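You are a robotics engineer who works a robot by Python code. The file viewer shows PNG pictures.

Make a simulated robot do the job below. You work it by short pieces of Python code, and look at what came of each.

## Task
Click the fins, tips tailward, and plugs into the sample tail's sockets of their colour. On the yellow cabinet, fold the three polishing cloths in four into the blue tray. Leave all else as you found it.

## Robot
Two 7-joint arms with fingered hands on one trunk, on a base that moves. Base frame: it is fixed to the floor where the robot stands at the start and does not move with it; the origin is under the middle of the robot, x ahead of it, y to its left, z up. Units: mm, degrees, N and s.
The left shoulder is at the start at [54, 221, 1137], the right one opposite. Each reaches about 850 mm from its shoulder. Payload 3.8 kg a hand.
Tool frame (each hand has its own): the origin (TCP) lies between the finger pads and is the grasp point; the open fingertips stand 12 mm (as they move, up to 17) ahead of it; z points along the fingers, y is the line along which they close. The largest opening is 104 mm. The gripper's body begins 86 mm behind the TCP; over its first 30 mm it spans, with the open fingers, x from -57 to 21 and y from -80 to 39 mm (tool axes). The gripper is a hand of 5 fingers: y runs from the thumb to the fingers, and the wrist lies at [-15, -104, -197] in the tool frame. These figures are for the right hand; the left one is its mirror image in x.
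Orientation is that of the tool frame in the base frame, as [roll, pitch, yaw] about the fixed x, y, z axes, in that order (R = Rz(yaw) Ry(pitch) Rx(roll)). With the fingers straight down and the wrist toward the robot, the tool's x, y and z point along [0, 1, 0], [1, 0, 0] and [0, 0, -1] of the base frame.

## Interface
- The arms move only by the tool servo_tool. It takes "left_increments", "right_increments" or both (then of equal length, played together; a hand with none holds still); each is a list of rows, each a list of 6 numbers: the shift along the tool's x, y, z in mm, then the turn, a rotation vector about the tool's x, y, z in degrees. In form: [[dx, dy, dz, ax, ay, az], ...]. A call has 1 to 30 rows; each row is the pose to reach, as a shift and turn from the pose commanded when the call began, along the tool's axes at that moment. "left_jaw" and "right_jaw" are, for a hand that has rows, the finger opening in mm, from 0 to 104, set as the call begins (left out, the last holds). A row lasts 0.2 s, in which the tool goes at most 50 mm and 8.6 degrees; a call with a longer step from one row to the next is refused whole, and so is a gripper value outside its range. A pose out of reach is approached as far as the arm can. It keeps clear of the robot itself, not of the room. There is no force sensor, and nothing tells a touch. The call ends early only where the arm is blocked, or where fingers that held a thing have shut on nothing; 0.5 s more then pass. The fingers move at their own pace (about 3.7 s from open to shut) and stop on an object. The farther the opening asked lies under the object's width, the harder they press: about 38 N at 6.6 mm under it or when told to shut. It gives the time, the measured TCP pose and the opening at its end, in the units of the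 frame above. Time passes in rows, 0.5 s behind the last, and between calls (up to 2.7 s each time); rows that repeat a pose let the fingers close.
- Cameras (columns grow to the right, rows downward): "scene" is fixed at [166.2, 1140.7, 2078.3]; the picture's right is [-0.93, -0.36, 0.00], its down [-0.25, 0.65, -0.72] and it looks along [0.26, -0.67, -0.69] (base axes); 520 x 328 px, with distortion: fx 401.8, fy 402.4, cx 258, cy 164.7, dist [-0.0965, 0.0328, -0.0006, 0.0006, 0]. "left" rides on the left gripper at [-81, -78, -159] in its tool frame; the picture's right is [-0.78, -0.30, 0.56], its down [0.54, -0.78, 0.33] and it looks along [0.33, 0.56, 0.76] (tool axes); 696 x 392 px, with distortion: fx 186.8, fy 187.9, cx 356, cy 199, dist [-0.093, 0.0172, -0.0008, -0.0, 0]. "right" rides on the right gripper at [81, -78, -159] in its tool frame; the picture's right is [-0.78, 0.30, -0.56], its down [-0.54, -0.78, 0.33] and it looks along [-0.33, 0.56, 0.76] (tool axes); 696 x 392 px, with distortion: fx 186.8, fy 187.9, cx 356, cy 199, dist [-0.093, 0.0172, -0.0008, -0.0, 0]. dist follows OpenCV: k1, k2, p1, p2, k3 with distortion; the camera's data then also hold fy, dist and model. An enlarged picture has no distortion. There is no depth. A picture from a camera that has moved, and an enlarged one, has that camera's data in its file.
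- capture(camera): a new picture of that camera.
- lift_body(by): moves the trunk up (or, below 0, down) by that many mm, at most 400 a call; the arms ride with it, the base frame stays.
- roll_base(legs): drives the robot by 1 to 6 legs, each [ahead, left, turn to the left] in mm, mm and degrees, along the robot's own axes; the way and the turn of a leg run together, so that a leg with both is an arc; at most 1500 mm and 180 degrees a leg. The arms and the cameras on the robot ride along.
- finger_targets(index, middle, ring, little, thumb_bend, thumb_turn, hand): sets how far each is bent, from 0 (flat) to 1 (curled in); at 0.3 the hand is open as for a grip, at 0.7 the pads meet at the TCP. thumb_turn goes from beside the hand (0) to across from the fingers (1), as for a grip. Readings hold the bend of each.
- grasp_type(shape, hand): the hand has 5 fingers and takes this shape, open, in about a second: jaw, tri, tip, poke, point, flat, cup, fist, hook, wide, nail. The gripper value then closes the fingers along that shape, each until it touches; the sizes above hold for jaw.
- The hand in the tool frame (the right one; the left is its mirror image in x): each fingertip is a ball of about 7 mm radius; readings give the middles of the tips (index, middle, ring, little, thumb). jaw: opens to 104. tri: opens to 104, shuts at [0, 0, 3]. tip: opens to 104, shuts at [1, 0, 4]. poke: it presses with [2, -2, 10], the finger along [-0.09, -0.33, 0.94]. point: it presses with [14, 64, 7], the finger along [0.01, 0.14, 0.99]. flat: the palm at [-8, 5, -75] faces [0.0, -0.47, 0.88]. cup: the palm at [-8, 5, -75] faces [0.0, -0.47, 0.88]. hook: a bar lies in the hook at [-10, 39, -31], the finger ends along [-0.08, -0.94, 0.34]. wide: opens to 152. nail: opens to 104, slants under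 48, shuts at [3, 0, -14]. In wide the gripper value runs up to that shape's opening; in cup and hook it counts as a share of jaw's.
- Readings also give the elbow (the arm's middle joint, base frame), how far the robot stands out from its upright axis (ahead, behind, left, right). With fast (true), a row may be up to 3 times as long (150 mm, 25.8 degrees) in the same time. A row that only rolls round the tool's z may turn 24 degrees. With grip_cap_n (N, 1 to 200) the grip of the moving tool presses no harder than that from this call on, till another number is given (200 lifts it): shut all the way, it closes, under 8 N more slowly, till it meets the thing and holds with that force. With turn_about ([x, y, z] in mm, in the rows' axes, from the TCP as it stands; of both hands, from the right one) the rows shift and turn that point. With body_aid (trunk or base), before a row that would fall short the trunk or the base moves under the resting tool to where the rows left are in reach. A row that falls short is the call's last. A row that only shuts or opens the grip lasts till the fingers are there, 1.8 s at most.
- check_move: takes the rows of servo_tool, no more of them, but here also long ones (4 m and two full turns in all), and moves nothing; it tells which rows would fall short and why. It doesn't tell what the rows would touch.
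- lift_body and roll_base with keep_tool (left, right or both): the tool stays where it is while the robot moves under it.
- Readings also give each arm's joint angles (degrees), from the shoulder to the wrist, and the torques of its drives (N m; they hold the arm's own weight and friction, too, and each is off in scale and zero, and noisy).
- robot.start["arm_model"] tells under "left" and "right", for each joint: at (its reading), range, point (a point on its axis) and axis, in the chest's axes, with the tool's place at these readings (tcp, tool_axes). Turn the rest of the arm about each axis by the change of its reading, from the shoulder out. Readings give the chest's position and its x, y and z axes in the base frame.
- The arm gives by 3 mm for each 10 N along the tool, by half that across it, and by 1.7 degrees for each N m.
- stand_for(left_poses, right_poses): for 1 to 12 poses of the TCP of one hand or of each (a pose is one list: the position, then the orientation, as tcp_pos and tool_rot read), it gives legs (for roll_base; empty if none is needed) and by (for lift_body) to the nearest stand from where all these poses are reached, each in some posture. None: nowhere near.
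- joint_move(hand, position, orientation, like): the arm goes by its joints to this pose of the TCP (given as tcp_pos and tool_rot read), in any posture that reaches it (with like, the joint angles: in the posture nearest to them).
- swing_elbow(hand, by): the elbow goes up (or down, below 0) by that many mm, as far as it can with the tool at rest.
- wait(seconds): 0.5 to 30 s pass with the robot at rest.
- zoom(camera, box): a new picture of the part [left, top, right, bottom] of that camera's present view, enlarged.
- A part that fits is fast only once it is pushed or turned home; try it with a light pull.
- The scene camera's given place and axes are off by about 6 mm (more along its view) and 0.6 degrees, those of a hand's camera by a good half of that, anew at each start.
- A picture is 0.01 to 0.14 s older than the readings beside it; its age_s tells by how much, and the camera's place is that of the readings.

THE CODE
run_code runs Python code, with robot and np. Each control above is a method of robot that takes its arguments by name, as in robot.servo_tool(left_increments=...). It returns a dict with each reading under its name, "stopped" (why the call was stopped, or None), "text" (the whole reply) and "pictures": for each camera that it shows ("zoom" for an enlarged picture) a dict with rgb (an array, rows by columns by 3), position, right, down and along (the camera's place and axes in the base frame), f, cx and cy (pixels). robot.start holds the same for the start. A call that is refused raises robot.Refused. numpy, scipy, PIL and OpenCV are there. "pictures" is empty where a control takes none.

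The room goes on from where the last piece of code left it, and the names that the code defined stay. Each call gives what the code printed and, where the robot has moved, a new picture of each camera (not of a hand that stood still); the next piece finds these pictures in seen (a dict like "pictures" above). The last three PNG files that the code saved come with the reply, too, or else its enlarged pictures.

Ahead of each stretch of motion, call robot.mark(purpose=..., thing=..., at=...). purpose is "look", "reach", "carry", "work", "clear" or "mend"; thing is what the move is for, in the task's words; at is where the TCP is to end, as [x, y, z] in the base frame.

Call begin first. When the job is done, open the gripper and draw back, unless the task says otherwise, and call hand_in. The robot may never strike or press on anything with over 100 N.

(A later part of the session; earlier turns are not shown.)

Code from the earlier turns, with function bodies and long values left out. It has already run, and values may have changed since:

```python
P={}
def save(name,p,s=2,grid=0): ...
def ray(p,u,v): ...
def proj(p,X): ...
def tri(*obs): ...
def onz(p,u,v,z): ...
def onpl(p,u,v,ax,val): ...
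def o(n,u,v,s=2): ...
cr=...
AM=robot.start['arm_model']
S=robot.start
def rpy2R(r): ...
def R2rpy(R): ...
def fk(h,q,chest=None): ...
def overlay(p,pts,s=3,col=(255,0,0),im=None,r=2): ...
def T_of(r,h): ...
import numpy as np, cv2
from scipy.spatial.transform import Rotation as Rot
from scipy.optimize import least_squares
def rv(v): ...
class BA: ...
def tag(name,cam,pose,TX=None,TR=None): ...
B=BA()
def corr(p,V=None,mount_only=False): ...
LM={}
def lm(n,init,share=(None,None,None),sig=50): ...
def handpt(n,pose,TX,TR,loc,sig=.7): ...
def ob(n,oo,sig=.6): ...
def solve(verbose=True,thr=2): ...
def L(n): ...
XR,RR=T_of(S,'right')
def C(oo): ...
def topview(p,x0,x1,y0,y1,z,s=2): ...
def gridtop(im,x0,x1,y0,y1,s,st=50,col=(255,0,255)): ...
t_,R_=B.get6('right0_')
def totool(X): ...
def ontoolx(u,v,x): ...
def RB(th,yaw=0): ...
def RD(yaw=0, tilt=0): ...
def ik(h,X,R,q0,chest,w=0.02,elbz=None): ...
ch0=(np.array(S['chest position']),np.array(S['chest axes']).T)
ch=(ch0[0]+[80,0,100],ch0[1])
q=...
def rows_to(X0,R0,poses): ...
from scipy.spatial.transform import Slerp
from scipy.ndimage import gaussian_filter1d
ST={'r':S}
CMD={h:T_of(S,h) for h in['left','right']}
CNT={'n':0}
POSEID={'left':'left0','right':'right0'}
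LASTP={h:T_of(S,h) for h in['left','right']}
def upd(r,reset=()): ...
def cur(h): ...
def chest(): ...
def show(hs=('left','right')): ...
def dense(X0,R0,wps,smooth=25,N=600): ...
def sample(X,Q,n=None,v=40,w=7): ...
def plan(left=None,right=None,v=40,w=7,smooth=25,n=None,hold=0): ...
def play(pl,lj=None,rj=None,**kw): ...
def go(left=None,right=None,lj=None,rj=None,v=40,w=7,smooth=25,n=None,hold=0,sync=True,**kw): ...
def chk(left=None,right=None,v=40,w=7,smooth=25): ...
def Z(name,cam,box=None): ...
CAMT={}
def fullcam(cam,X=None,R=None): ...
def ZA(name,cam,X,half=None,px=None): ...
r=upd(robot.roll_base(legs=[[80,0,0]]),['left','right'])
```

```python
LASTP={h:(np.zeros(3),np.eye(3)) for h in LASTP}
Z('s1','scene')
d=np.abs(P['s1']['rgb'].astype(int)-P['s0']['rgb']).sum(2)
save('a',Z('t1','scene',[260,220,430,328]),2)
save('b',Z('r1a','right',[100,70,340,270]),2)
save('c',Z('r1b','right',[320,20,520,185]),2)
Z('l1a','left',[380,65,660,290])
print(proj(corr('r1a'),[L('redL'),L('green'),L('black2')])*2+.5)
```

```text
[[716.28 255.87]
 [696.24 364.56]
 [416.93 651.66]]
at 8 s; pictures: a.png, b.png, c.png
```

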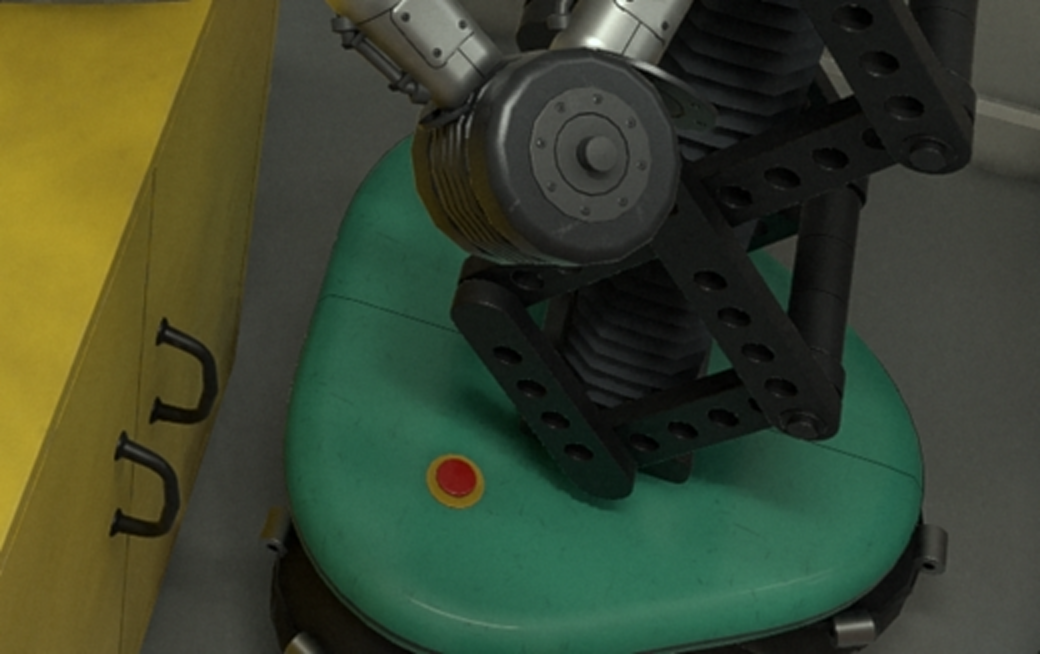

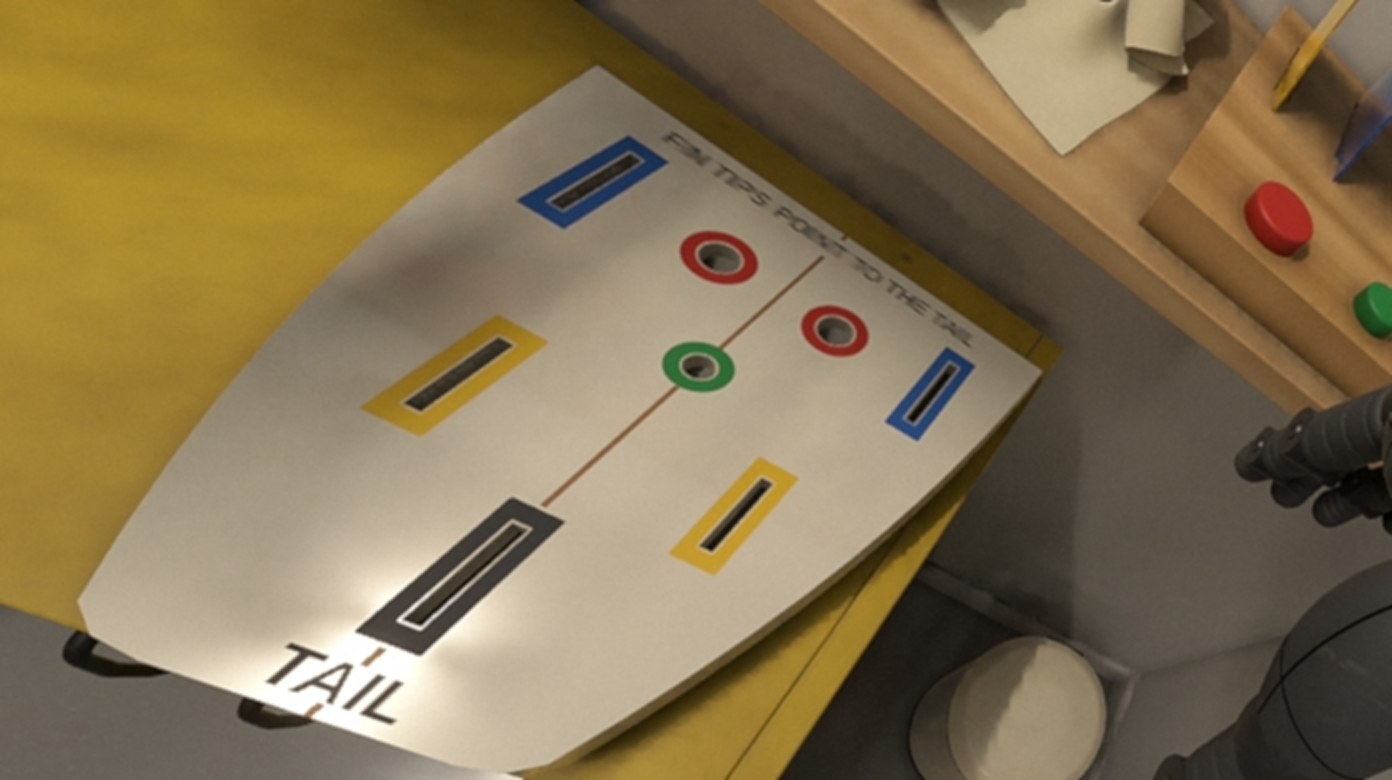

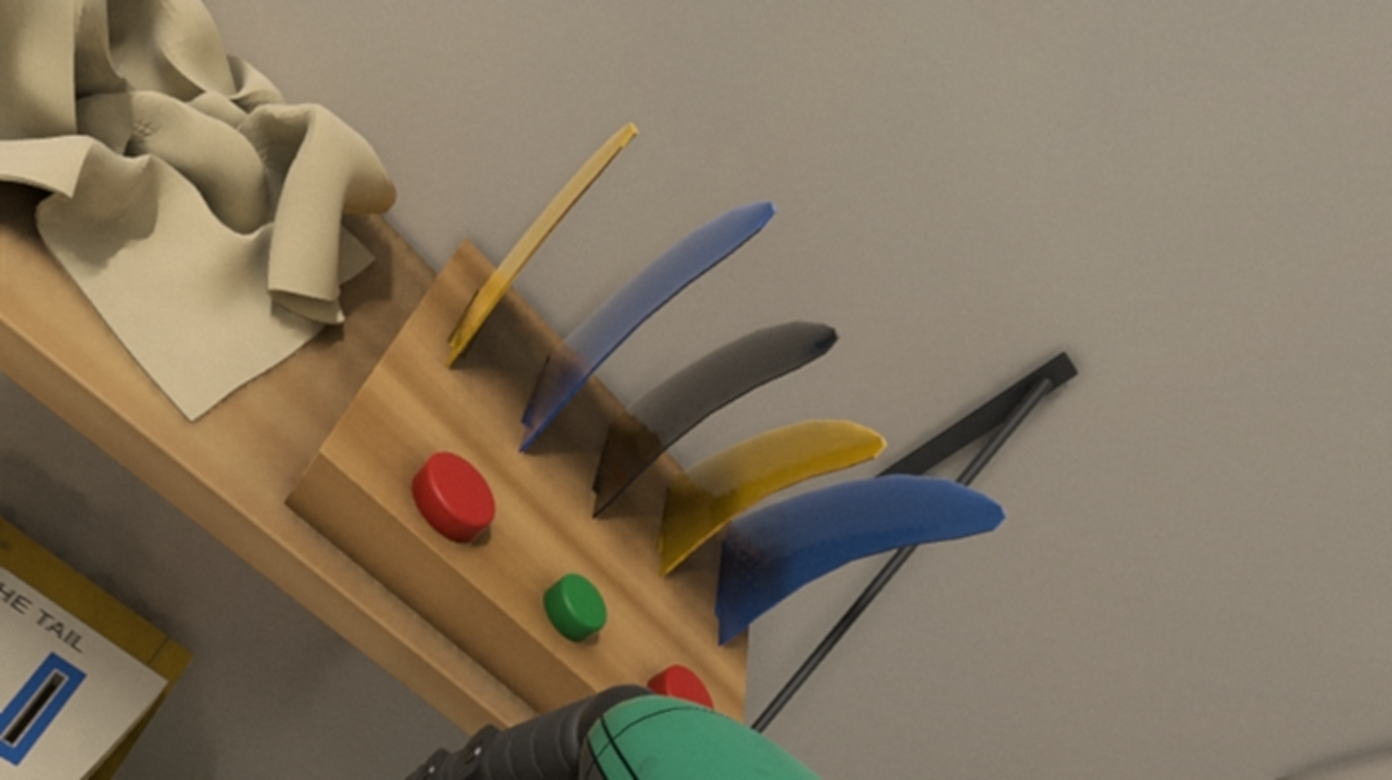

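```python
for n,q in dict(redL=(718,257),redR=(834,331),green=(698,367),blueL0=(629,136),blueL1=(668,161),blueL2=(563,229),blueL3=(517,202),yelL0=(498,314),yelL1=(548,342),yelL2=(421,436),yelL3=(360,407),black0=(512,497),black1=(565,521),black2=(421,656),black3=(355,631),yelR0=(759,457),yelR1=(799,477),yelR2=(715,575),yelR3=(668,553),blueR0=(948,347),blueR1=(975,365),blueR2=(918,441),blueR3=(886,423)).items(): ob(n,o('r1a',*q))
ob('rackFLb',o('r1b',286,501),1);ob('b2tip',o('r1b',1003,514),1)
for n,init,sh,oo in[('rackFL',[622,-24,1256],(None,None,'zrack'),[o('r1b',322,452),o('zs1',890,804,3)]),('rackBL',[809,-24,1256],(None,None,'zrack'),[o('r1b',465,238),o('zs1',333,693,3)]),
 ('y1tip',[694,-44,1350],(None,)*3,[o('r1b',633,126),o('zs1',688,457,3)]),('b1tip',[684,-86,1366],(None,)*3,[o('r1b',773,207),o('zs1',770,349,3)]),('ktip',[688,-128,1358],(None,)*3,[o('r1b',836,335),o('zs1',808,308,3)]),('y2tip',[694,-169,1350],(None,)*3,[o('r1b',885,441),o('zs1',842,268,3)]),
 ('y1r',[714,-44,1257],(None,)*3,[o('r1b',451,366),o('zs1',638,712,3)]),('b1r',[707,-86,1257],(None,)*3,[o('r1b',522,451),o('zs1',711,650,3)]),('kr',[710,-128,1257],(None,)*3,[o('r1b',595,517),o('zs1',753,584,3)]),('y2r',[714,-169,1257],(None,)*3,[o('r1b',665,575),o('zs1',789,519,3)]),('b2r',[707,-211,1257],(None,)*3,[o('r1b',722,645),o('zs1',856,463,3)]),
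 ('p_r1',[644,-68,1267],(None,None,'zplug'),[o('r1b',460,493),o('zs1',874,690,3)]),('p_g',[644,-128,1267],(None,None,'zplug'),[o('r1b',583,604),o('zs1',942,595,3),o('zr2',535,220)]),('p_r2',[644,-188,1267],(None,None,'zplug'),[o('zr2',630,378),o('zs1',1006,507,3)])]:
    lm(n,init,sh)
    for q in oo: ob(n,q,1)
solve()
for n in LM:
    if n[-1] not in '0123' or n[0]=='p': print(n,L(n))
for k in cr: print(k,np.mean([L(k+str(i)) for i in range(4)],0))
print([round(B.val[P['r1a']['pose']+'_%d'%i],2) for i in range(6)])
ch=chest();q=ST['r']['right_joint angles']
for n,X,th in[('pre',[680,-44,1370],50),('y1',[742,-44,1308],50),('y1',[742,-44,1308],55),('b2',[738,-211,1320],48),('mid',[520,0,1300],50),('blueL',[647,259,1005],48),('blueR',[647,29,1025],48),('black',[422,143,1010],55)]:
    for ez in[1200]:
        qq,e,pts=ik('right',np.array(X),RB(th),q,ch,0.002,ez);print(n,qq.round(0),round(e,1),pts[3].round(0),pts[5].round(0),np.linalg.norm(pts[5]-pts[1]).round())
    q=qq
```

```text
rms 0.5571798809079738
  big ('rackFRb', 'zr2') [-2.67  0.75]
scene [ 0.07 -1.45 -6.82  0.08  0.56  0.61] [4.27 3.22 4.58 0.12 0.16 0.16]
left [-2.34  0.61 -0.54 -0.19  0.13  0.16] [0.99 0.98 1.21 0.2  0.19 0.2 ]
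right [ 0.24 -0.65  2.15 -0.45 -0.26 -0.21] [0.78 0.81 1.14 0.17 0.17 0.18]
redL [664.48 183.52 946.6 ]
redR [664.34 103.23 946.6 ]
green [589.88 143.12 946.6 ]
shRt [ 604.65 -256.33 1232.2 ]
shLt [ 605.66  729.91 1232.2 ]
rackFR [ 621.2  -234.35 1256.56]
rackFRb [ 621.2  -234.35 1232.2 ]
rackFLb [ 621.96  -26.24 1232.2 ]
b2tip [ 683.05 -211.49 1366.04]
cabNR [359.53 -30.52 904.6 ]
Ri [ 476.1  -101.38 1107.26]
Rt [ 357.41 -107.45 1107.81]
Rm [ 476.45 -118.29 1106.38]
Rr [ 477.14 -135.13 1109.99]
Li [ 485.88  338.61 1036.4 ]
Lt [ 366.29  343.95 1037.16]
rackFL [ 622.22  -26.68 1256.56]
rackBL [ 809.33  -25.38 1256.56]
y1tip [ 692.49  -45.29 1352.33]
b1tip [ 682.38  -86.78 1367.43]
ktip [ 686.45 -127.98 1360.32]
y2tip [ 691.35 -168.92 1352.6 ]
y1r [ 714.73  -47.52 1257.73]
b1r [ 706.81  -88.52 1257.53]
kr [ 709.18 -130.02 1257.72]
y2r [ 713.49 -172.34 1258.29]
b2r [ 705.71 -213.71 1257.89]
p_r1 [ 642.62  -70.22 1266.71]
p_g [ 642.66 -129.65 1266.71]
p_r2 [ 643.25 -189.58 1266.71]
blueL [664.59 257.94 946.6 ]
yelL [520.23 214.81 946.6 ]
black [435.26 142.67 946.6 ]
yelR [520.21  70.92 946.6 ]
blueR [664.91  28.06 946.6 ]
[np.float64(1.61), np.float64(0.92), np.float64(-1.13), np.float64(0.07), np.float64(0.17), np.float64(0.04)]
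pre [  81.   -8.   -2.   67.   33. -100.  -76.] 0.1 [ 362. -180. 1273.] [ 565. -148. 1531.] 551.0
y1 [ 82.  -7.  -1.  51.  32. -88. -85.] 0.1 [ 363. -183. 1274.] [ 627. -148. 1469.] 585.0
y1 [ 88.  -7.  -1.  41.  33. -88. -84.] 0.1 [ 364. -184. 1304.] [ 641. -148. 1478.] 602.0
b2 [ 82.  10.   2.  53.  43. -95. -95.] 0.1 [ 361. -271. 1274.] [ 617. -315. 1477.] 582.0
mid [ 67.  18. -32. 114.  59. -95. -37.] 0.0 [ 341. -295. 1200.] [ 405. -104. 1461.] 389.0
blueL [ 69. -18. -77.  39.  50. -33. -42.] 0.0 [ 324. -103. 1200.] [ 526.  155. 1162.] 604.0
blueR [ 70.  29. -80.  87.  59. -36. -41.] 0.0 [ 326. -336. 1200.] [ 526.  -75. 1182.] 489.0
black [ 73.  19. -95. 117.  29. -57.   9.] 0.0 [ 342. -289. 1200.] [ 321.   39. 1180.] 377.0
at 8 s; pictures: none, as the robot has not moved
```

```python
chk(right=[([560,-70,1350],RB(65,-40)),([660,-46,1385],RB(52))])
chk(right=[([560,-70,1350],RB(65,-40)),([660,-46,1385],RB(52)),([742,-46,1308],RB(52)),([742,-46,1345],RB(52)),([520,-46,1345],RB(48)),([500,150,1120],RB(48)),([647,258,1030],RB(48)),([647,258,995],RB(48))])
chk(right=[([560,-70,1350],RB(65,-40)),([660,-211,1385],RB(48)),([738,-211,1320],RB(48)),([738,-211,1350],RB(48)),([520,-46,1345],RB(48)),([417,143,1030],RB(52))])
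chk(left=[([480,500,1100],RD(0)),([510,500,980],RD(0))])
```

```text
16 rows: every row is in reach
36 rows: every row is in reach
34 rows: every row is in reach
9 rows: every row is in reach
at 8 s; pictures: scene
```

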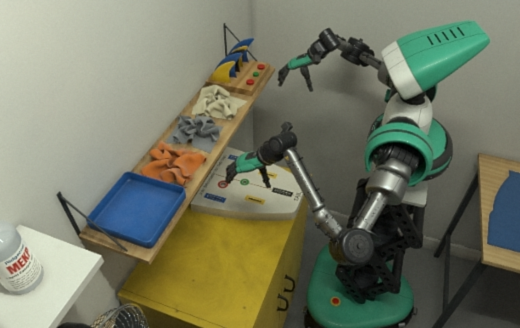

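```python
robot.mark(purpose='reach',thing='yellow fin',at=[742,-46,1308])
upd(robot.grasp_type(shape='tri',hand='right'))
go(right=[([560,-75,1350],RB(68,-40)),([640,-46,1400],RB(54,-5)),([680,-46,1387],RB(52))],left=[([480,470,1100],RD(0)),([510,500,980],RD(0))],rj=26)
show();print(ST['r']['right_fingertips'],ST['r']['right_bend'])
X,R=cur('right')
save('a',ZA('f1s','scene',X-40*R[:,2],130),3)
save('b',Z('f1r','right',[250,110,500,330]),2)
```

```text
t 12.5 stopped None base [53.7, -2.7, 0.0] chest [30.4, 0.0, 1295.5] [0.9997, 0.0006, -0.023]
left [512.1, 500.2, 979.2] [-179.8, -0.1, 89.9] open 103.9 jaw q [-0.8, 50.1, 17.4, 95.0, 54.8, -68.0, -7.9] elb [92.0, 451.0, 1114.0] 
   cmd-meas [-2.1 -0.2  0.8] [-0.1 -0.2  0.1] tq [7.06, 15.57, 6.43, 4.48, 0.1, 0.64, 0.11]
right [682.8, -45.5, 1385.7] [-179.9, 38.0, 180.0] open 23.3 tri q [99.0, 17.8, -51.0, 59.3, 83.0, -78.8, -62.3] elb [351.1, -288.0, 1350.9] 
   cmd-meas [-2.8 -0.5  1.3] [0.1 0.  0.1] tq [22.05, -0.05, 6.19, 2.11, 0.4, 0.78, 0.03]
[[9.3, 20.5, 4.0], [-8.5, 19.0, 3.7], [-25.5, -6.9, -55.1], [-36.6, -7.7, -62.2], [0.4, -19.6, 2.8]] [0.6, 0.6, 0.95, 0.96, 0.61, 1.0]
at 13 s; pictures: scene, right, left, a.png, b.png
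```

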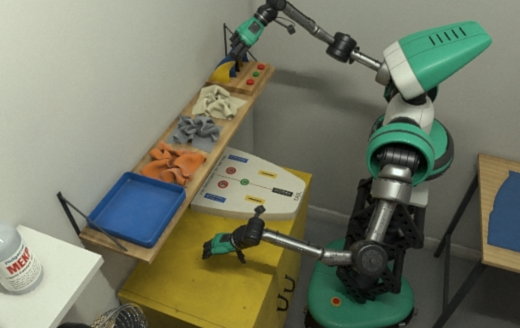

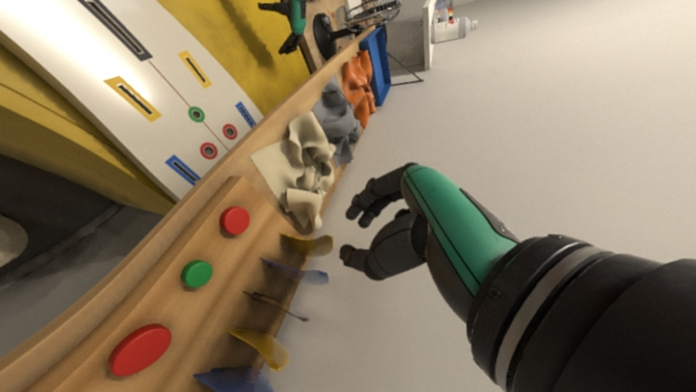

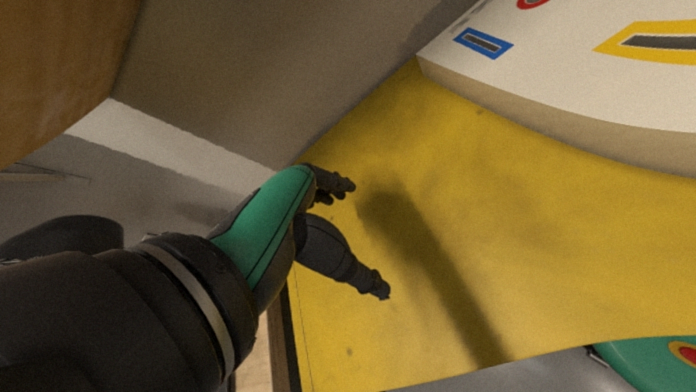

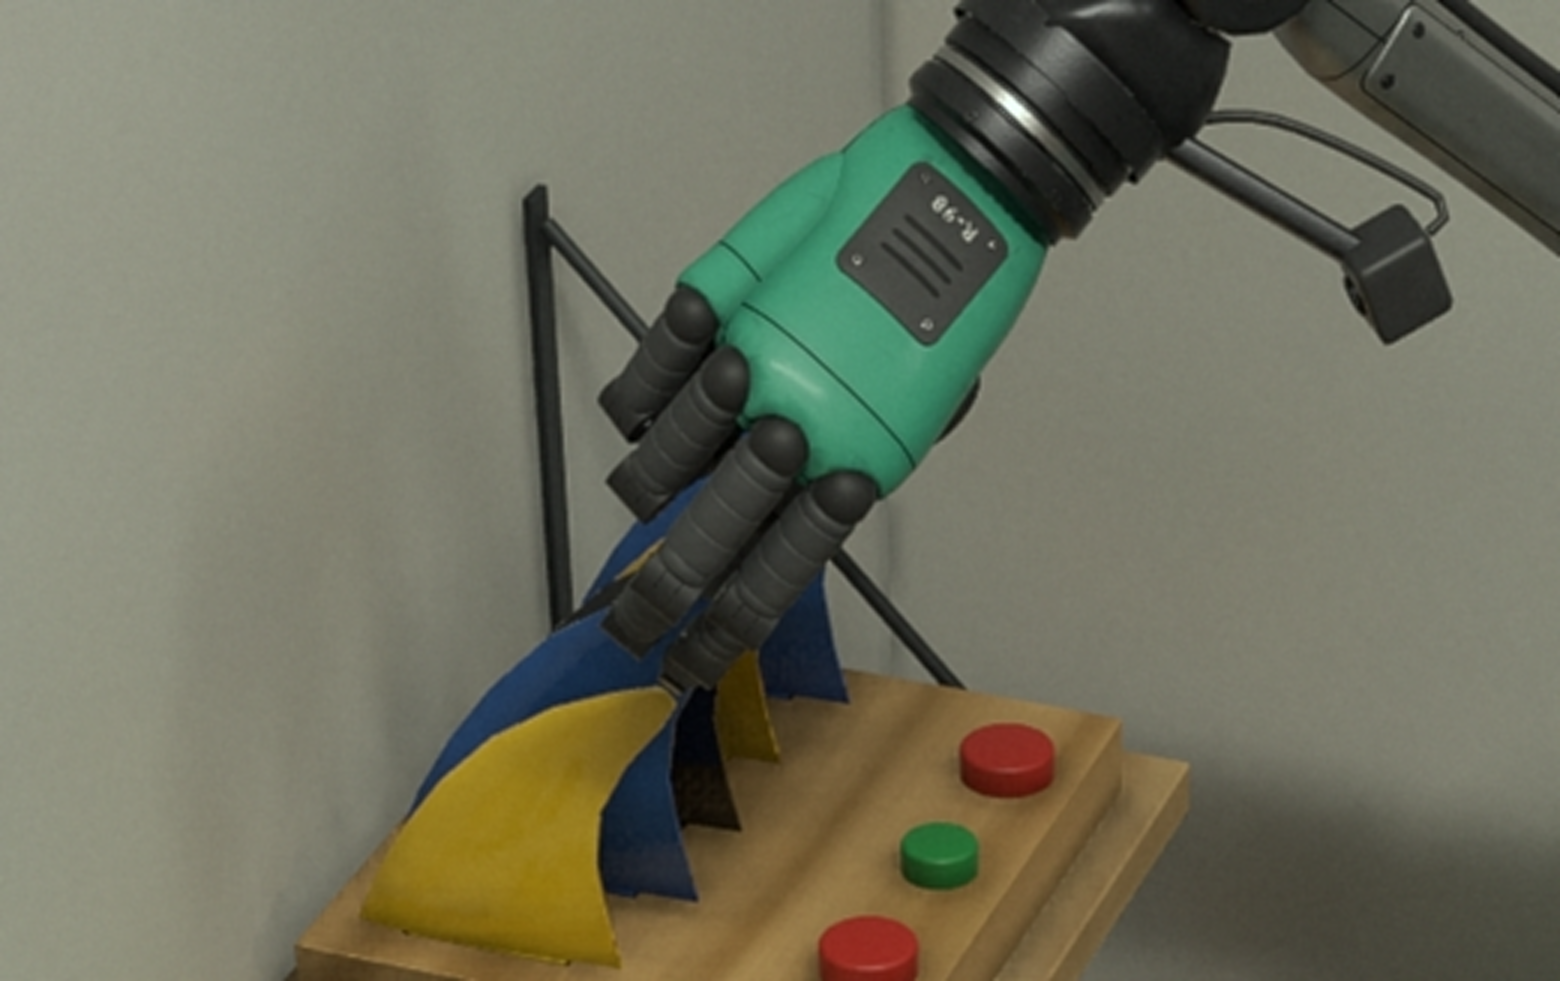

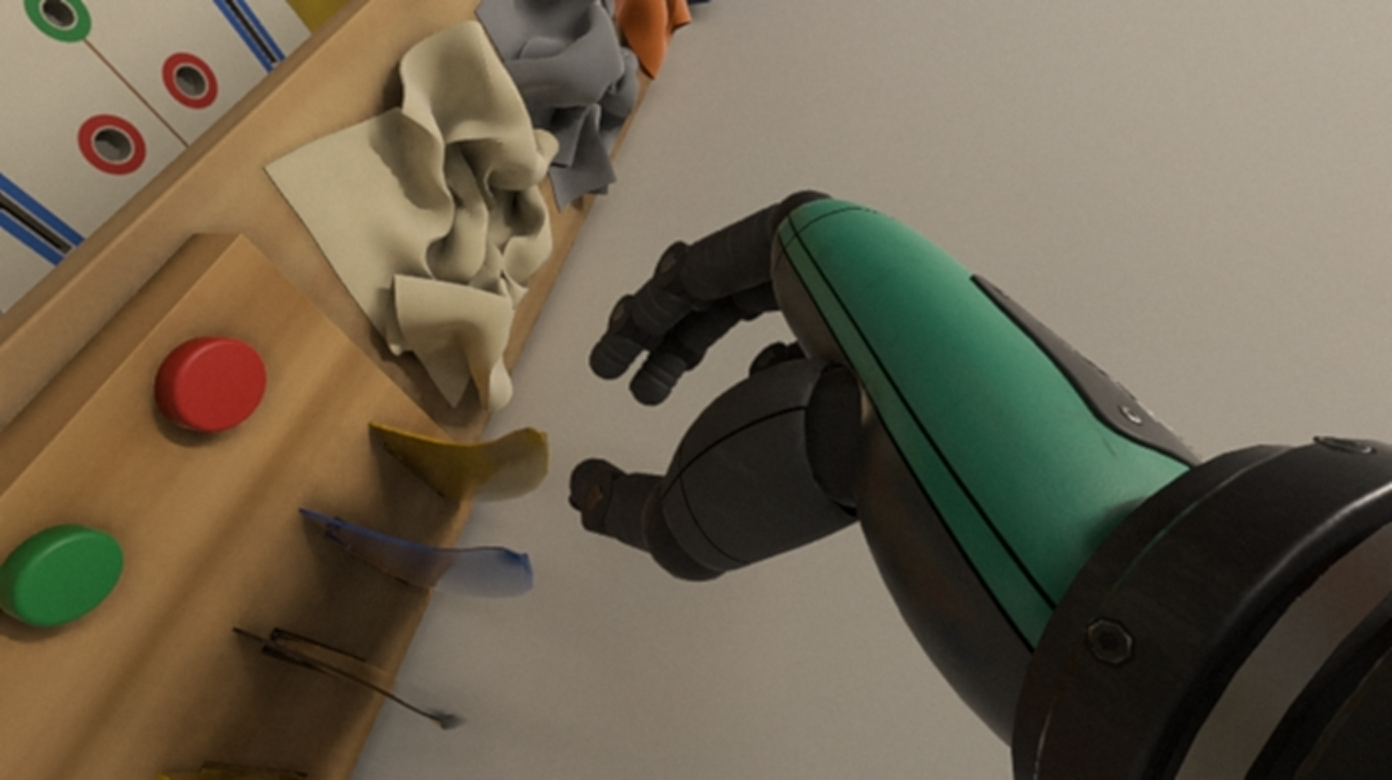

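```python
X,R=cur('right');pid=P['f1r']['pose']
def camtool(h):
    p=fullcam(h,np.zeros(3),np.eye(3));return p
def intool(oo,ax,val):
    p=corr(oo[0],mount_only=True);o_,d=ray(p,oo[1],oo[2]);a=(o_-p['TX'])@p['TR'];b=d@p['TR'];return (a+b*(val-a[ax])/b[ax]).round(1)
for n,u,v,x in[('mcp out',690,580,3),('meta out',800,535,8),('thumb tip',594,485,0),('idx',610,358,9),('mid',651,385,-8.5)]: print(n,intool(o('f1r',u,v),0,x))
for n,q in dict(redL=(190,80),redR=(112,145),rackFL=(240,234),rackFLb=(195,235),y1r=(371,423),b1r=(300,510),kr=(234,629),y1tip=(545,432),b1tip=(528,556),p_r1=(214,384),p_g=(62,577)).items(): ob(n,o('f1r',*q),1)
solve()
print([round(B.val[pid+'_%d'%i],2) for i in range(6)])
for n in ['y1tip','y1r','b1tip','b1r','ktip','kr','p_r1','p_g','redL','redR']: print(n,L(n))
a=Z('f1k','right',[270,250,350,340]);save('a',a,2)
```

```text
mcp out [  3.  -48.8 -56.5]
meta out [  8.  -43.3 -87.3]
thumb tip [  0.  -21.4   1.5]
idx [ 9.  18.8  3.2]
mid [-8.5 18.6  3. ]
rms 0.6030171178666787
  big ('rackFRb', 'zr2') [-2.86  0.8 ]
  big ('p_r1', 'zs1') [2.11 0.56]
scene [-0.06 -1.5  -9.16  0.13  0.54  0.84] [4.16 3.19 4.27 0.12 0.16 0.14]
left [-2.24  0.53 -1.02 -0.12  0.09  0.2 ] [0.99 0.98 1.19 0.2  0.19 0.2 ]
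right [-0.25 -0.15  2.12 -0.31 -0.1   0.  ] [0.69 0.77 1.06 0.16 0.14 0.15]
[np.float64(-0.01), np.float64(1.76), np.float64(-2.24), np.float64(0.18), np.float64(0.19), np.float64(0.16)]
y1tip [ 692.73  -46.98 1353.95]
y1r [ 713.79  -48.28 1259.85]
b1tip [ 683.05  -88.62 1369.3 ]
b1r [ 705.94  -89.5  1259.44]
ktip [ 685.87 -129.52 1362.08]
kr [ 708.2  -130.85 1259.77]
p_r1 [ 641.86  -72.01 1268.05]
p_g [ 641.73 -130.98 1268.05]
redL [666.43 182.27 946.96]
redR [666.11 101.73 946.96]
at 13 s; pictures: a.png
```

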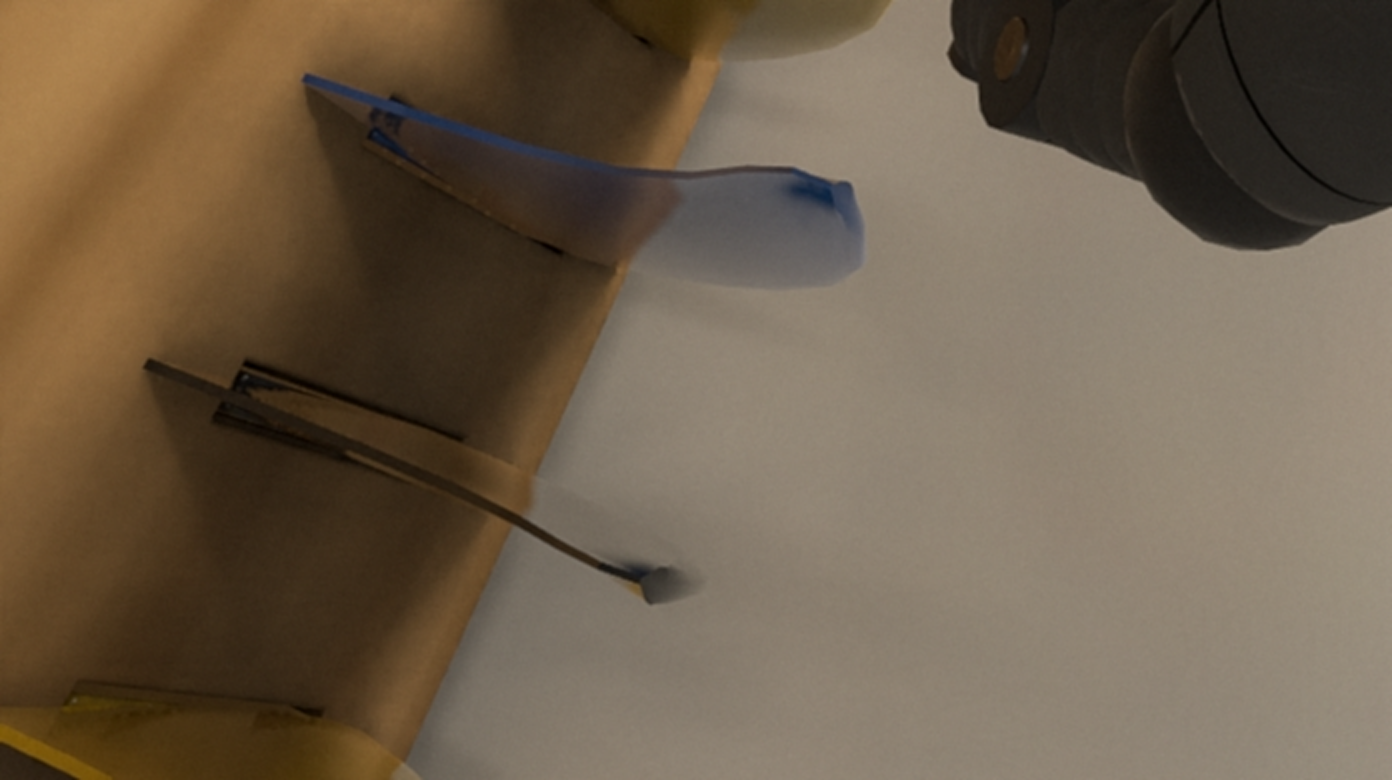

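```python
def Rx(a): return Rot.from_euler('x',a,degrees=True).as_matrix()
def Ry(a): return Rot.from_euler('y',a,degrees=True).as_matrix()
def Rz(a): return Rot.from_euler('z',a,degrees=True).as_matrix()
Rg=Rx(-3)@RB(52);G=np.array([742,-46.3,1311.])
go(right=[(G-55*Rg[:,2],Rg),(G,Rg)],rj=18,v=18,smooth=10)
show(['right']);print(ST['r']['right_fingertips'])
X,R=cur('right')
save('a',ZA('f2s','scene',X-10*R[:,2],110),2)
save('b',Z('f2r','right',[250,150,450,320]),2)
```

```text
t 14.4 stopped None base [53.7, -2.7, 0.0] chest [30.8, -0.1, 1295.5] [0.9997, 0.0006, -0.0233]
right [741.7, -46.4, 1310.3] [-176.6, 38.0, -177.9] open 16.2 tri q [95.4, 11.4, -52.6, 44.7, 80.4, -72.7, -74.4] elb [360.0, -256.0, 1333.0] 
   cmd-meas [0.3 0.1 0.7] [-0.3  0.  -0. ] tq [23.73, 0.6, 4.99, 3.17, 0.43, 0.84, 0.02]
[[8.7, 15.9, 3.6], [-9.4, 15.6, 4.1], [-25.6, -7.3, -55.7], [-37.0, -7.7, -62.0], [0.4, -15.8, 2.6]]
at 15 s; pictures: scene, right, a.png, b.png
```

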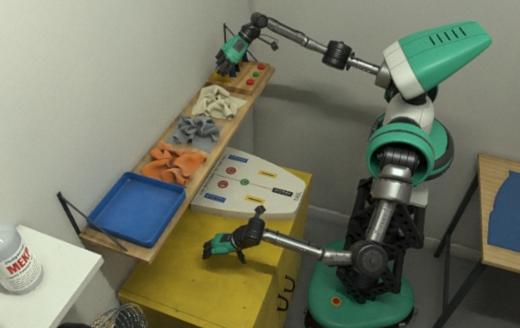

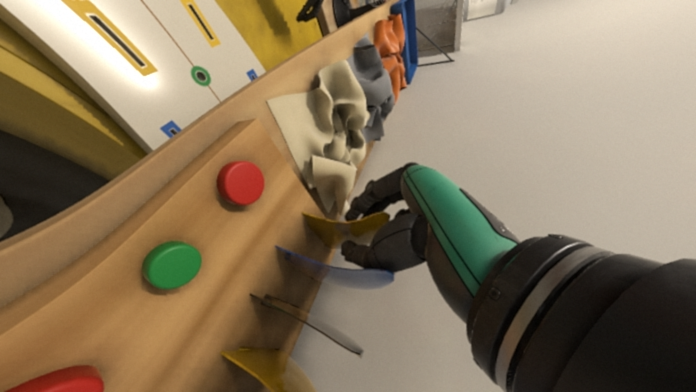

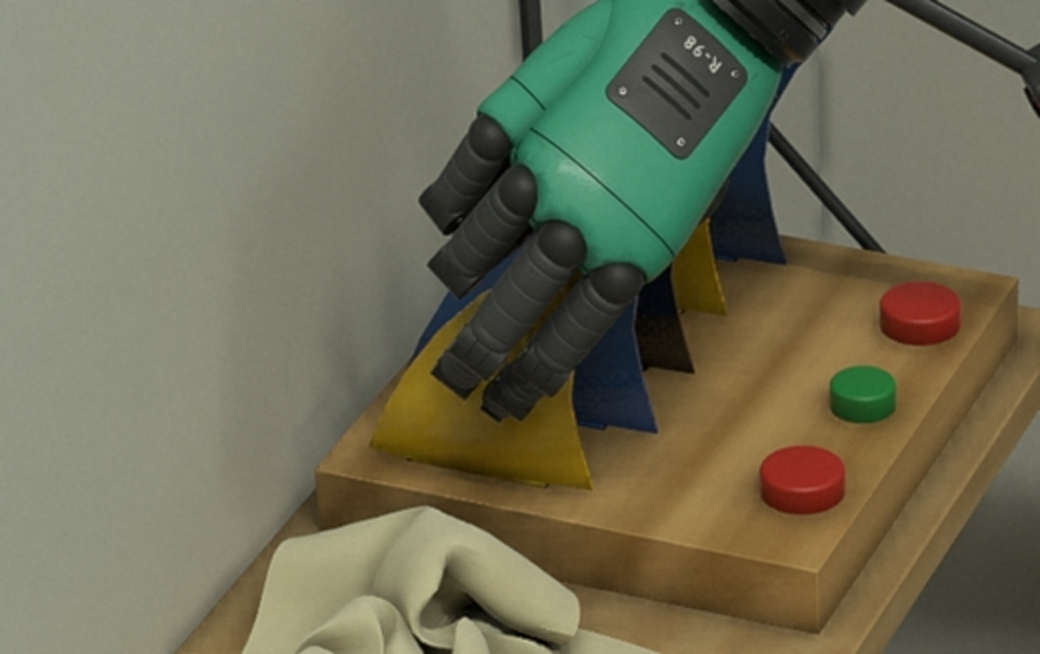

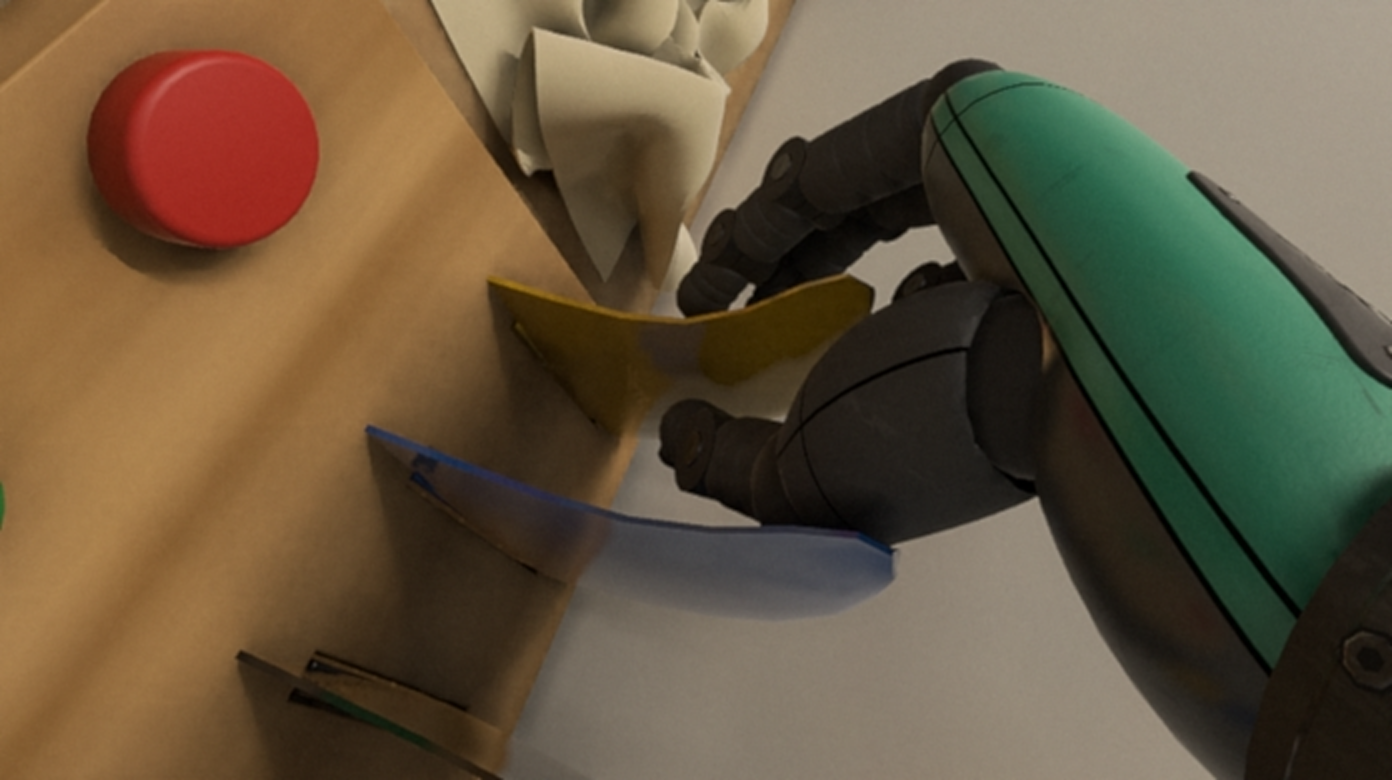

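```python
def grip(l=None,r=None,rows=1,**kw):
    a={}
    if l is not None: a.update(left_increments=[[0]*6]*rows,left_jaw=l)
    if r is not None: a.update(right_increments=[[0]*6]*rows,right_jaw=r)
    res=upd(robot.servo_tool(**a,**kw))
    if res['stopped']: print('STOPPED',res['stopped'])
    return res
grip(r=0);show(['right']);print(ST['r']['right_fingertips'])
save('a',Z('f3r','right',[250,150,450,320]),2)
robot.mark(purpose='carry',thing='yellow fin',at=[506,71,1000])
X,R=CMD['right']
go(right=[X+[0,1.5,32]],v=10,sync=False)
show(['right'])
save('b',Z('f4r','right',[270,180,420,290]),2)
X,R=cur('right');save('c',ZA('f4s','scene',X-10*R[:,2],110),2)
```

```text
t 16.7 stopped None base [53.7, -2.7, 0.0] chest [30.9, 0.1, 1295.5] [0.9997, 0.0006, -0.0234]
right [741.6, -46.6, 1310.5] [-176.6, 38.0, -177.9] open 0.0 tri q [95.3, 11.5, -52.6, 44.8, 80.4, -72.8, -74.3] elb [360.0, -256.0, 1333.0] 
   cmd-meas [0.4 0.3 0.5] [-0.3  0.  -0. ] tq [24.7, 1.33, 5.36, 3.34, 0.29, 0.76, 0.04]
[[9.6, 5.9, 4.2], [-9.1, 7.5, 3.6], [-25.8, -6.1, -63.5], [-36.0, -7.2, -70.8], [-0.2, -7.6, 2.2]]
t 18.0 stopped None base [53.7, -2.7, 0.0] chest [30.8, 0.1, 1295.5] [0.9997, 0.0006, -0.0233]
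right [741.4, -45.3, 1343.2] [-176.6, 38.0, -177.9] open 0.0 tri q [100.5, 7.9, -51.5, 36.9, 80.7, -75.0, -76.7] elb [356.0, -238.0, 1359.1] 
   cmd-meas [ 0.6  0.5 -0.2] [-0.3  0.  -0. ] tq [24.73, 0.41, 4.35, 3.22, 0.47, 0.75, 0.05]
at 18 s; pictures: scene, right, a.png, b.png, c.png
```

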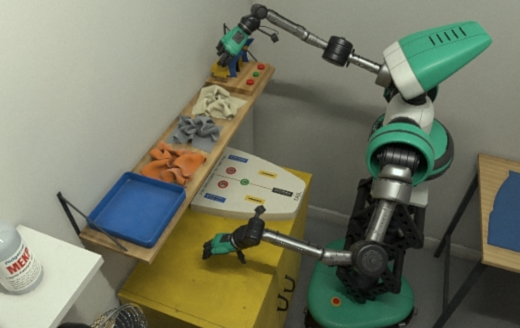

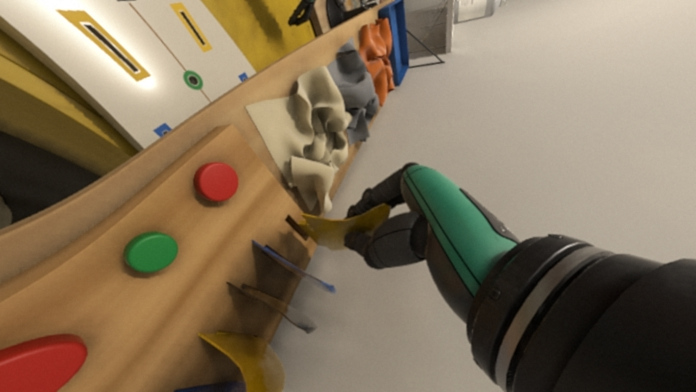

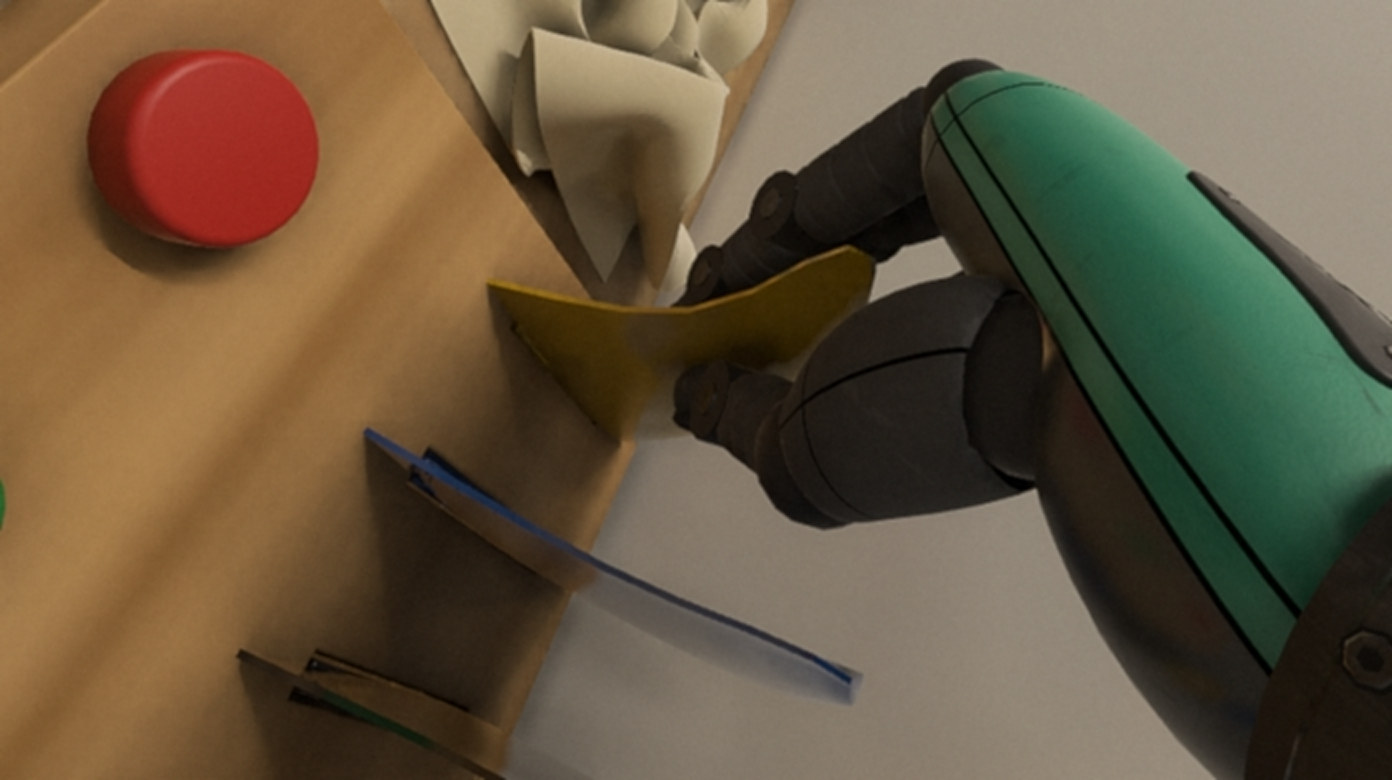

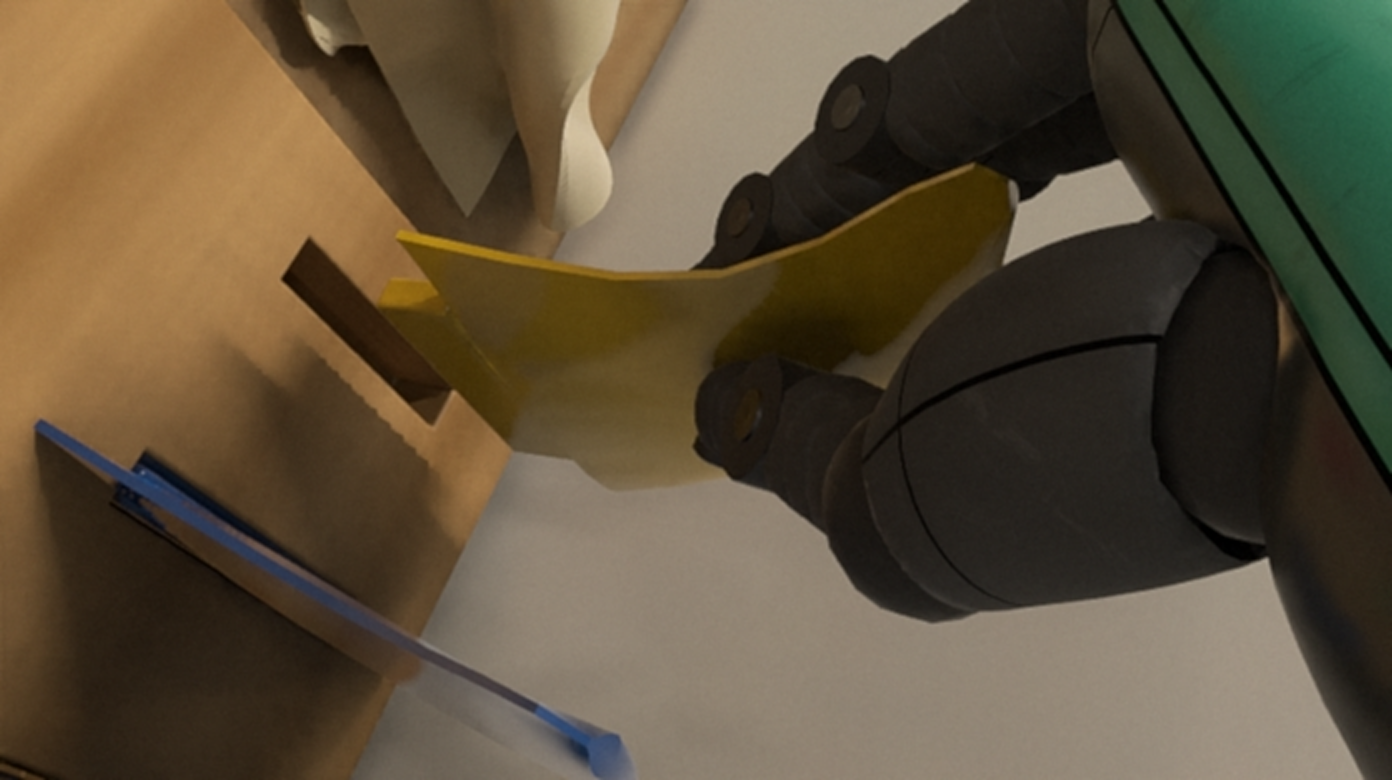

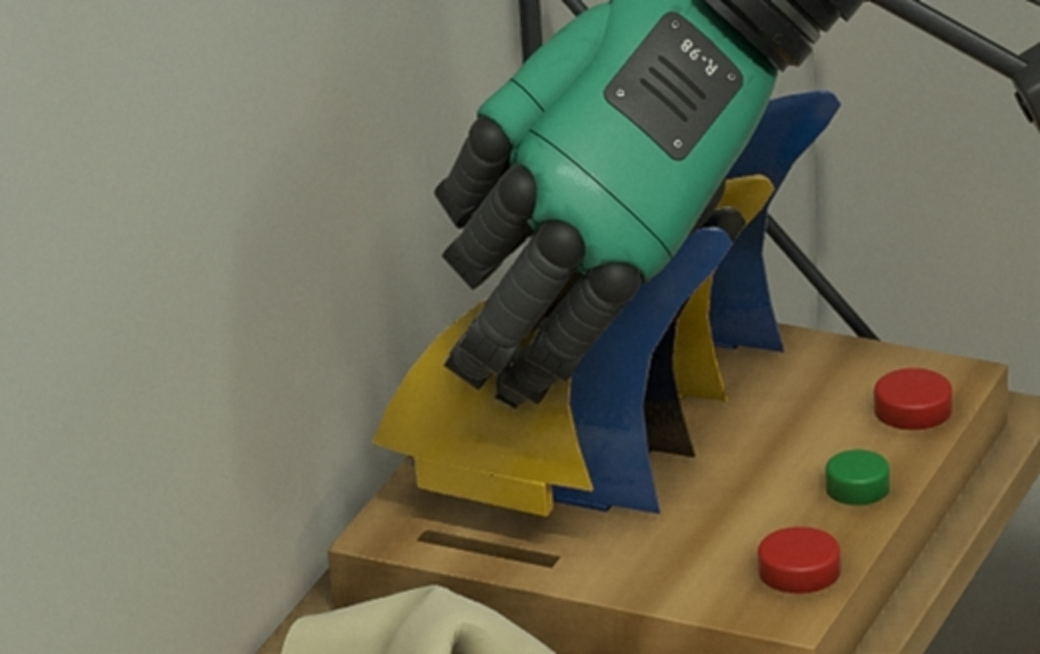

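```python
X,R=cur('right')
# local alignment of both views on the empty rack slot, then triangulate the fin
def aim(pn,pts,uv):
    p=corr(pn)
    def mk(x):
        q=dict(p);Cm=np.c_[p['right'],p['down'],p['along']]@rv(x[:3]);q.update(right=Cm[:,0],down=Cm[:,1],along=Cm[:,2],position=p['position']+x[3:]);return q
    sg=np.array([.3,.3,.3,2,2,2]) if p['cam']!='scene' else np.array([.1,.1,.05,1,1,1])
    s=least_squares(lambda x:np.r_[(np.atleast_2d(proj(mk(x),pts))-uv).ravel()/.5,x/sg],np.zeros(6))
    return mk(s.x),s.x,np.abs(s.fun[:-6]*.5).max()
def px(l,s=2): return (np.array(l,float)+.5)/s-.5
pr=corr('f4r');ps=corr('f4s')
for n,a,b in[('slot rear +y',(309,237),(552,567)),('slot rear -y',(282,279),(560,556)),('slot front -y',(433,425),(425,531)),('tab rear bot +y',(389,279),(546,516)),('tab rear bot -y',(377,305),(553,509)),('trail',(398,235),(594,490)),('nose',(577,460),(373,441))]:
    print(n,tri((pr,*px(a)),(ps,*px(b))))
for n,b in[('tab front top',(414,457)),('front bot',(418,488)),('rear bot',(546,516)),('rear top',(546,487)),('nose',(373,441)),('trail',(594,490))]: print(n,onpl(ps,*px(b),1,-46))
print('slot',onz(ps,*px((417,541)),1259),onz(ps,*px((552,567)),1259),onz(ps,*px((560,556)),1259),onz(ps,*px((425,531)),1259))
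print(tri((pr,*px((605,750))),(ps,*px((725,233)))))
```

```text
slot rear +y (array([ 729.8,  -44.4, 1259.3]), [1.2, 1.2])
slot rear -y (array([ 730.2,  -52.7, 1259. ]), [1.2, 1.2])
slot front -y (array([ 783.8,  -52.5, 1258.7]), [1.3, 1.3])
tab rear bot +y (array([ 732.3,  -48. , 1277.8]), [0.9, 0.9])
tab rear bot -y (array([ 731.9,  -52.8, 1278.3]), [1.3, 1.3])
trail (array([ 713.7,  -49.3, 1291.8]), [1.3, 1.3])
nose (array([ 797.6,  -49.6, 1289.7]), [3.8, 3.8])
tab front top [ 781.5  -46.  1292.2]
front bot [ 781.   -46.  1279.6]
rear bot [ 730.8  -46.  1278.4]
rear top [ 730.   -46.  1290.4]
nose [ 797.4  -46.  1295.6]
trail [ 711.3  -46.  1293. ]
slot [ 781.9  -43.1 1259. ] [ 728.7  -43.7 1259. ] [ 728.8  -51.4 1259. ] [ 782.   -50.3 1259. ]
(array([ 683.4, -106.7, 1368.9]), [1.7, 1.7])
at 18 s; pictures: none, as the robot has not moved
```

```python
def finpts(hl,hb,tip,hw=2.9,d=13.):
    m={'trail':(-hb,0,0),'nose':(hb,0,0),'tip':(tip[0],0,tip[1])}
    for a,x in(('r',-hl),('f',hl)):
        for b,y in(('L',hw),('R',-hw)):
            m[a+b+'b']=(x,y,-d);m[a+b+'t']=(x,y,0)
    return m
FIN={'yel':finpts(25.7,42.5,(-63,93)),'blue':finpts(29.5,49,(-73,109)),'black':finpts(28,46,(-69,102))}
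def fitfin(kind,views,X0,R0=np.eye(3),sg=(8,8)):
    m=FIN[kind]
    def f(x):
        Rm=rv(x[3:])@R0;r=[]
        for p,d in views:
            for k,uv in d.items(): r+=list((proj(p,X0+x[:3]+Rm@np.array(m[k]))-px(uv))/(2 if k in('tip','nose') else .7))
        return np.r_[r,x[:3]/sg[0],x[3:]/sg[1]]
    s=least_squares(f,np.zeros(6));print('fit res',s.fun[:-6].round(1),'sd',np.sqrt(np.diag(np.linalg.inv(s.jac.T@s.jac))).round(1))
    return X0+s.x[:3],rv(s.x[3:])@R0
slot=np.array([[729.5,-44.2,1259],[729.5,-52.2,1259],[782.9,-51.8,1259]])
pr2=aim('f4r',slot,px([(309,237),(282,279),(433,425)]));ps2=aim('f4s',slot,px([(552,567),(560,556),(425,531)]));print(pr2[1:],ps2[1:])
Xf,Rf=fitfin('yel',[(pr2[0],dict(rLb=(389,279),rRb=(377,305),rRt=(447,307),fRb=(510,443),trail=(398,235),nose=(577,460),tip=(990,172))),(ps2[0],dict(fLt=(414,457),fLb=(418,488),rLb=(546,516),rLt=(546,487),rRb=(553,509),nose=(373,441),trail=(594,490)))],np.array([756,-49,1291.]))
print(Xf,Rot.from_matrix(Rf).as_rotvec(degrees=True))
# fin relative to the right camera -> tool frame
def fin_in_tool(pn,pa,Xf,Rf):
    p0=corr(pn,mount_only=True);C0=np.c_[p0['right'],p0['down'],p0['along']];C1=np.c_[pa['right'],pa['down'],pa['along']]
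    W=C0@C1.T;Xt=W@(Xf-pa['position'])+p0['position'];Rt=W@Rf
    return p0['TR'].T@(Xt-p0['TX']),p0['TR'].T@Rt
HF=fin_in_tool('f4r',pr2[0],Xf,Rf);print(HF[0],Rot.from_matrix(cur('right')[1]@HF[1]).as_rotvec(degrees=True))
def tcp_for(HF,Xs,yaw=0.3):
    R=Rz(yaw)@HF[1].T;return np.array(Xs,float)-R@HF[0],R
SOCK={k:np.mean([L(k+str(i)) for i in range(4)],0) for k in cr};print(SOCK)
Xt,Rt=tcp_for(HF,SOCK['yelR']+[0,0,13+14]);print(Xt,R2rpy(Rt))
```

```text
(array([ 0.25,  0.02, -0.18, -0.31,  0.22, -1.77]), np.float64(0.7047226749962192)) (array([ 0.02, -0.01,  0.01,  0.06, -0.01,  0.02]), np.float64(0.4122255412634672))
fit res [ 0.7 -3.8 -1.6 -0.2 -2.9  2.7  2.5  2.6 -0.7 -0.3  8.8  4.5  4.6  0.3 -0.6  3.6 -0.4  2.5  1.9  0.9 -0.5  0.5  1.3 -0.9  0.2  2.  -1.5  0.9] sd [0.2 0.1 0.2 0.3 0.2 0.2]
[ 756.22  -48.33 1291.38] [-6.02 -0.43  0.55]
[18.8  -1.74 49.07] [-5.97 -0.39  0.24]
{'blueL': array([666.74, 256.97, 946.96]), 'yelL': array([521.73, 213.93, 946.96]), 'black': array([436.42, 141.9 , 946.96]), 'yelR': array([521.33,  69.93, 946.96]), 'blueR': array([666.49,  26.59, 946.96])}
[ 506.25   68.76 1024.32] [175.85  37.58 177.53]
at 18 s; pictures: none, as the robot has not moved
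```

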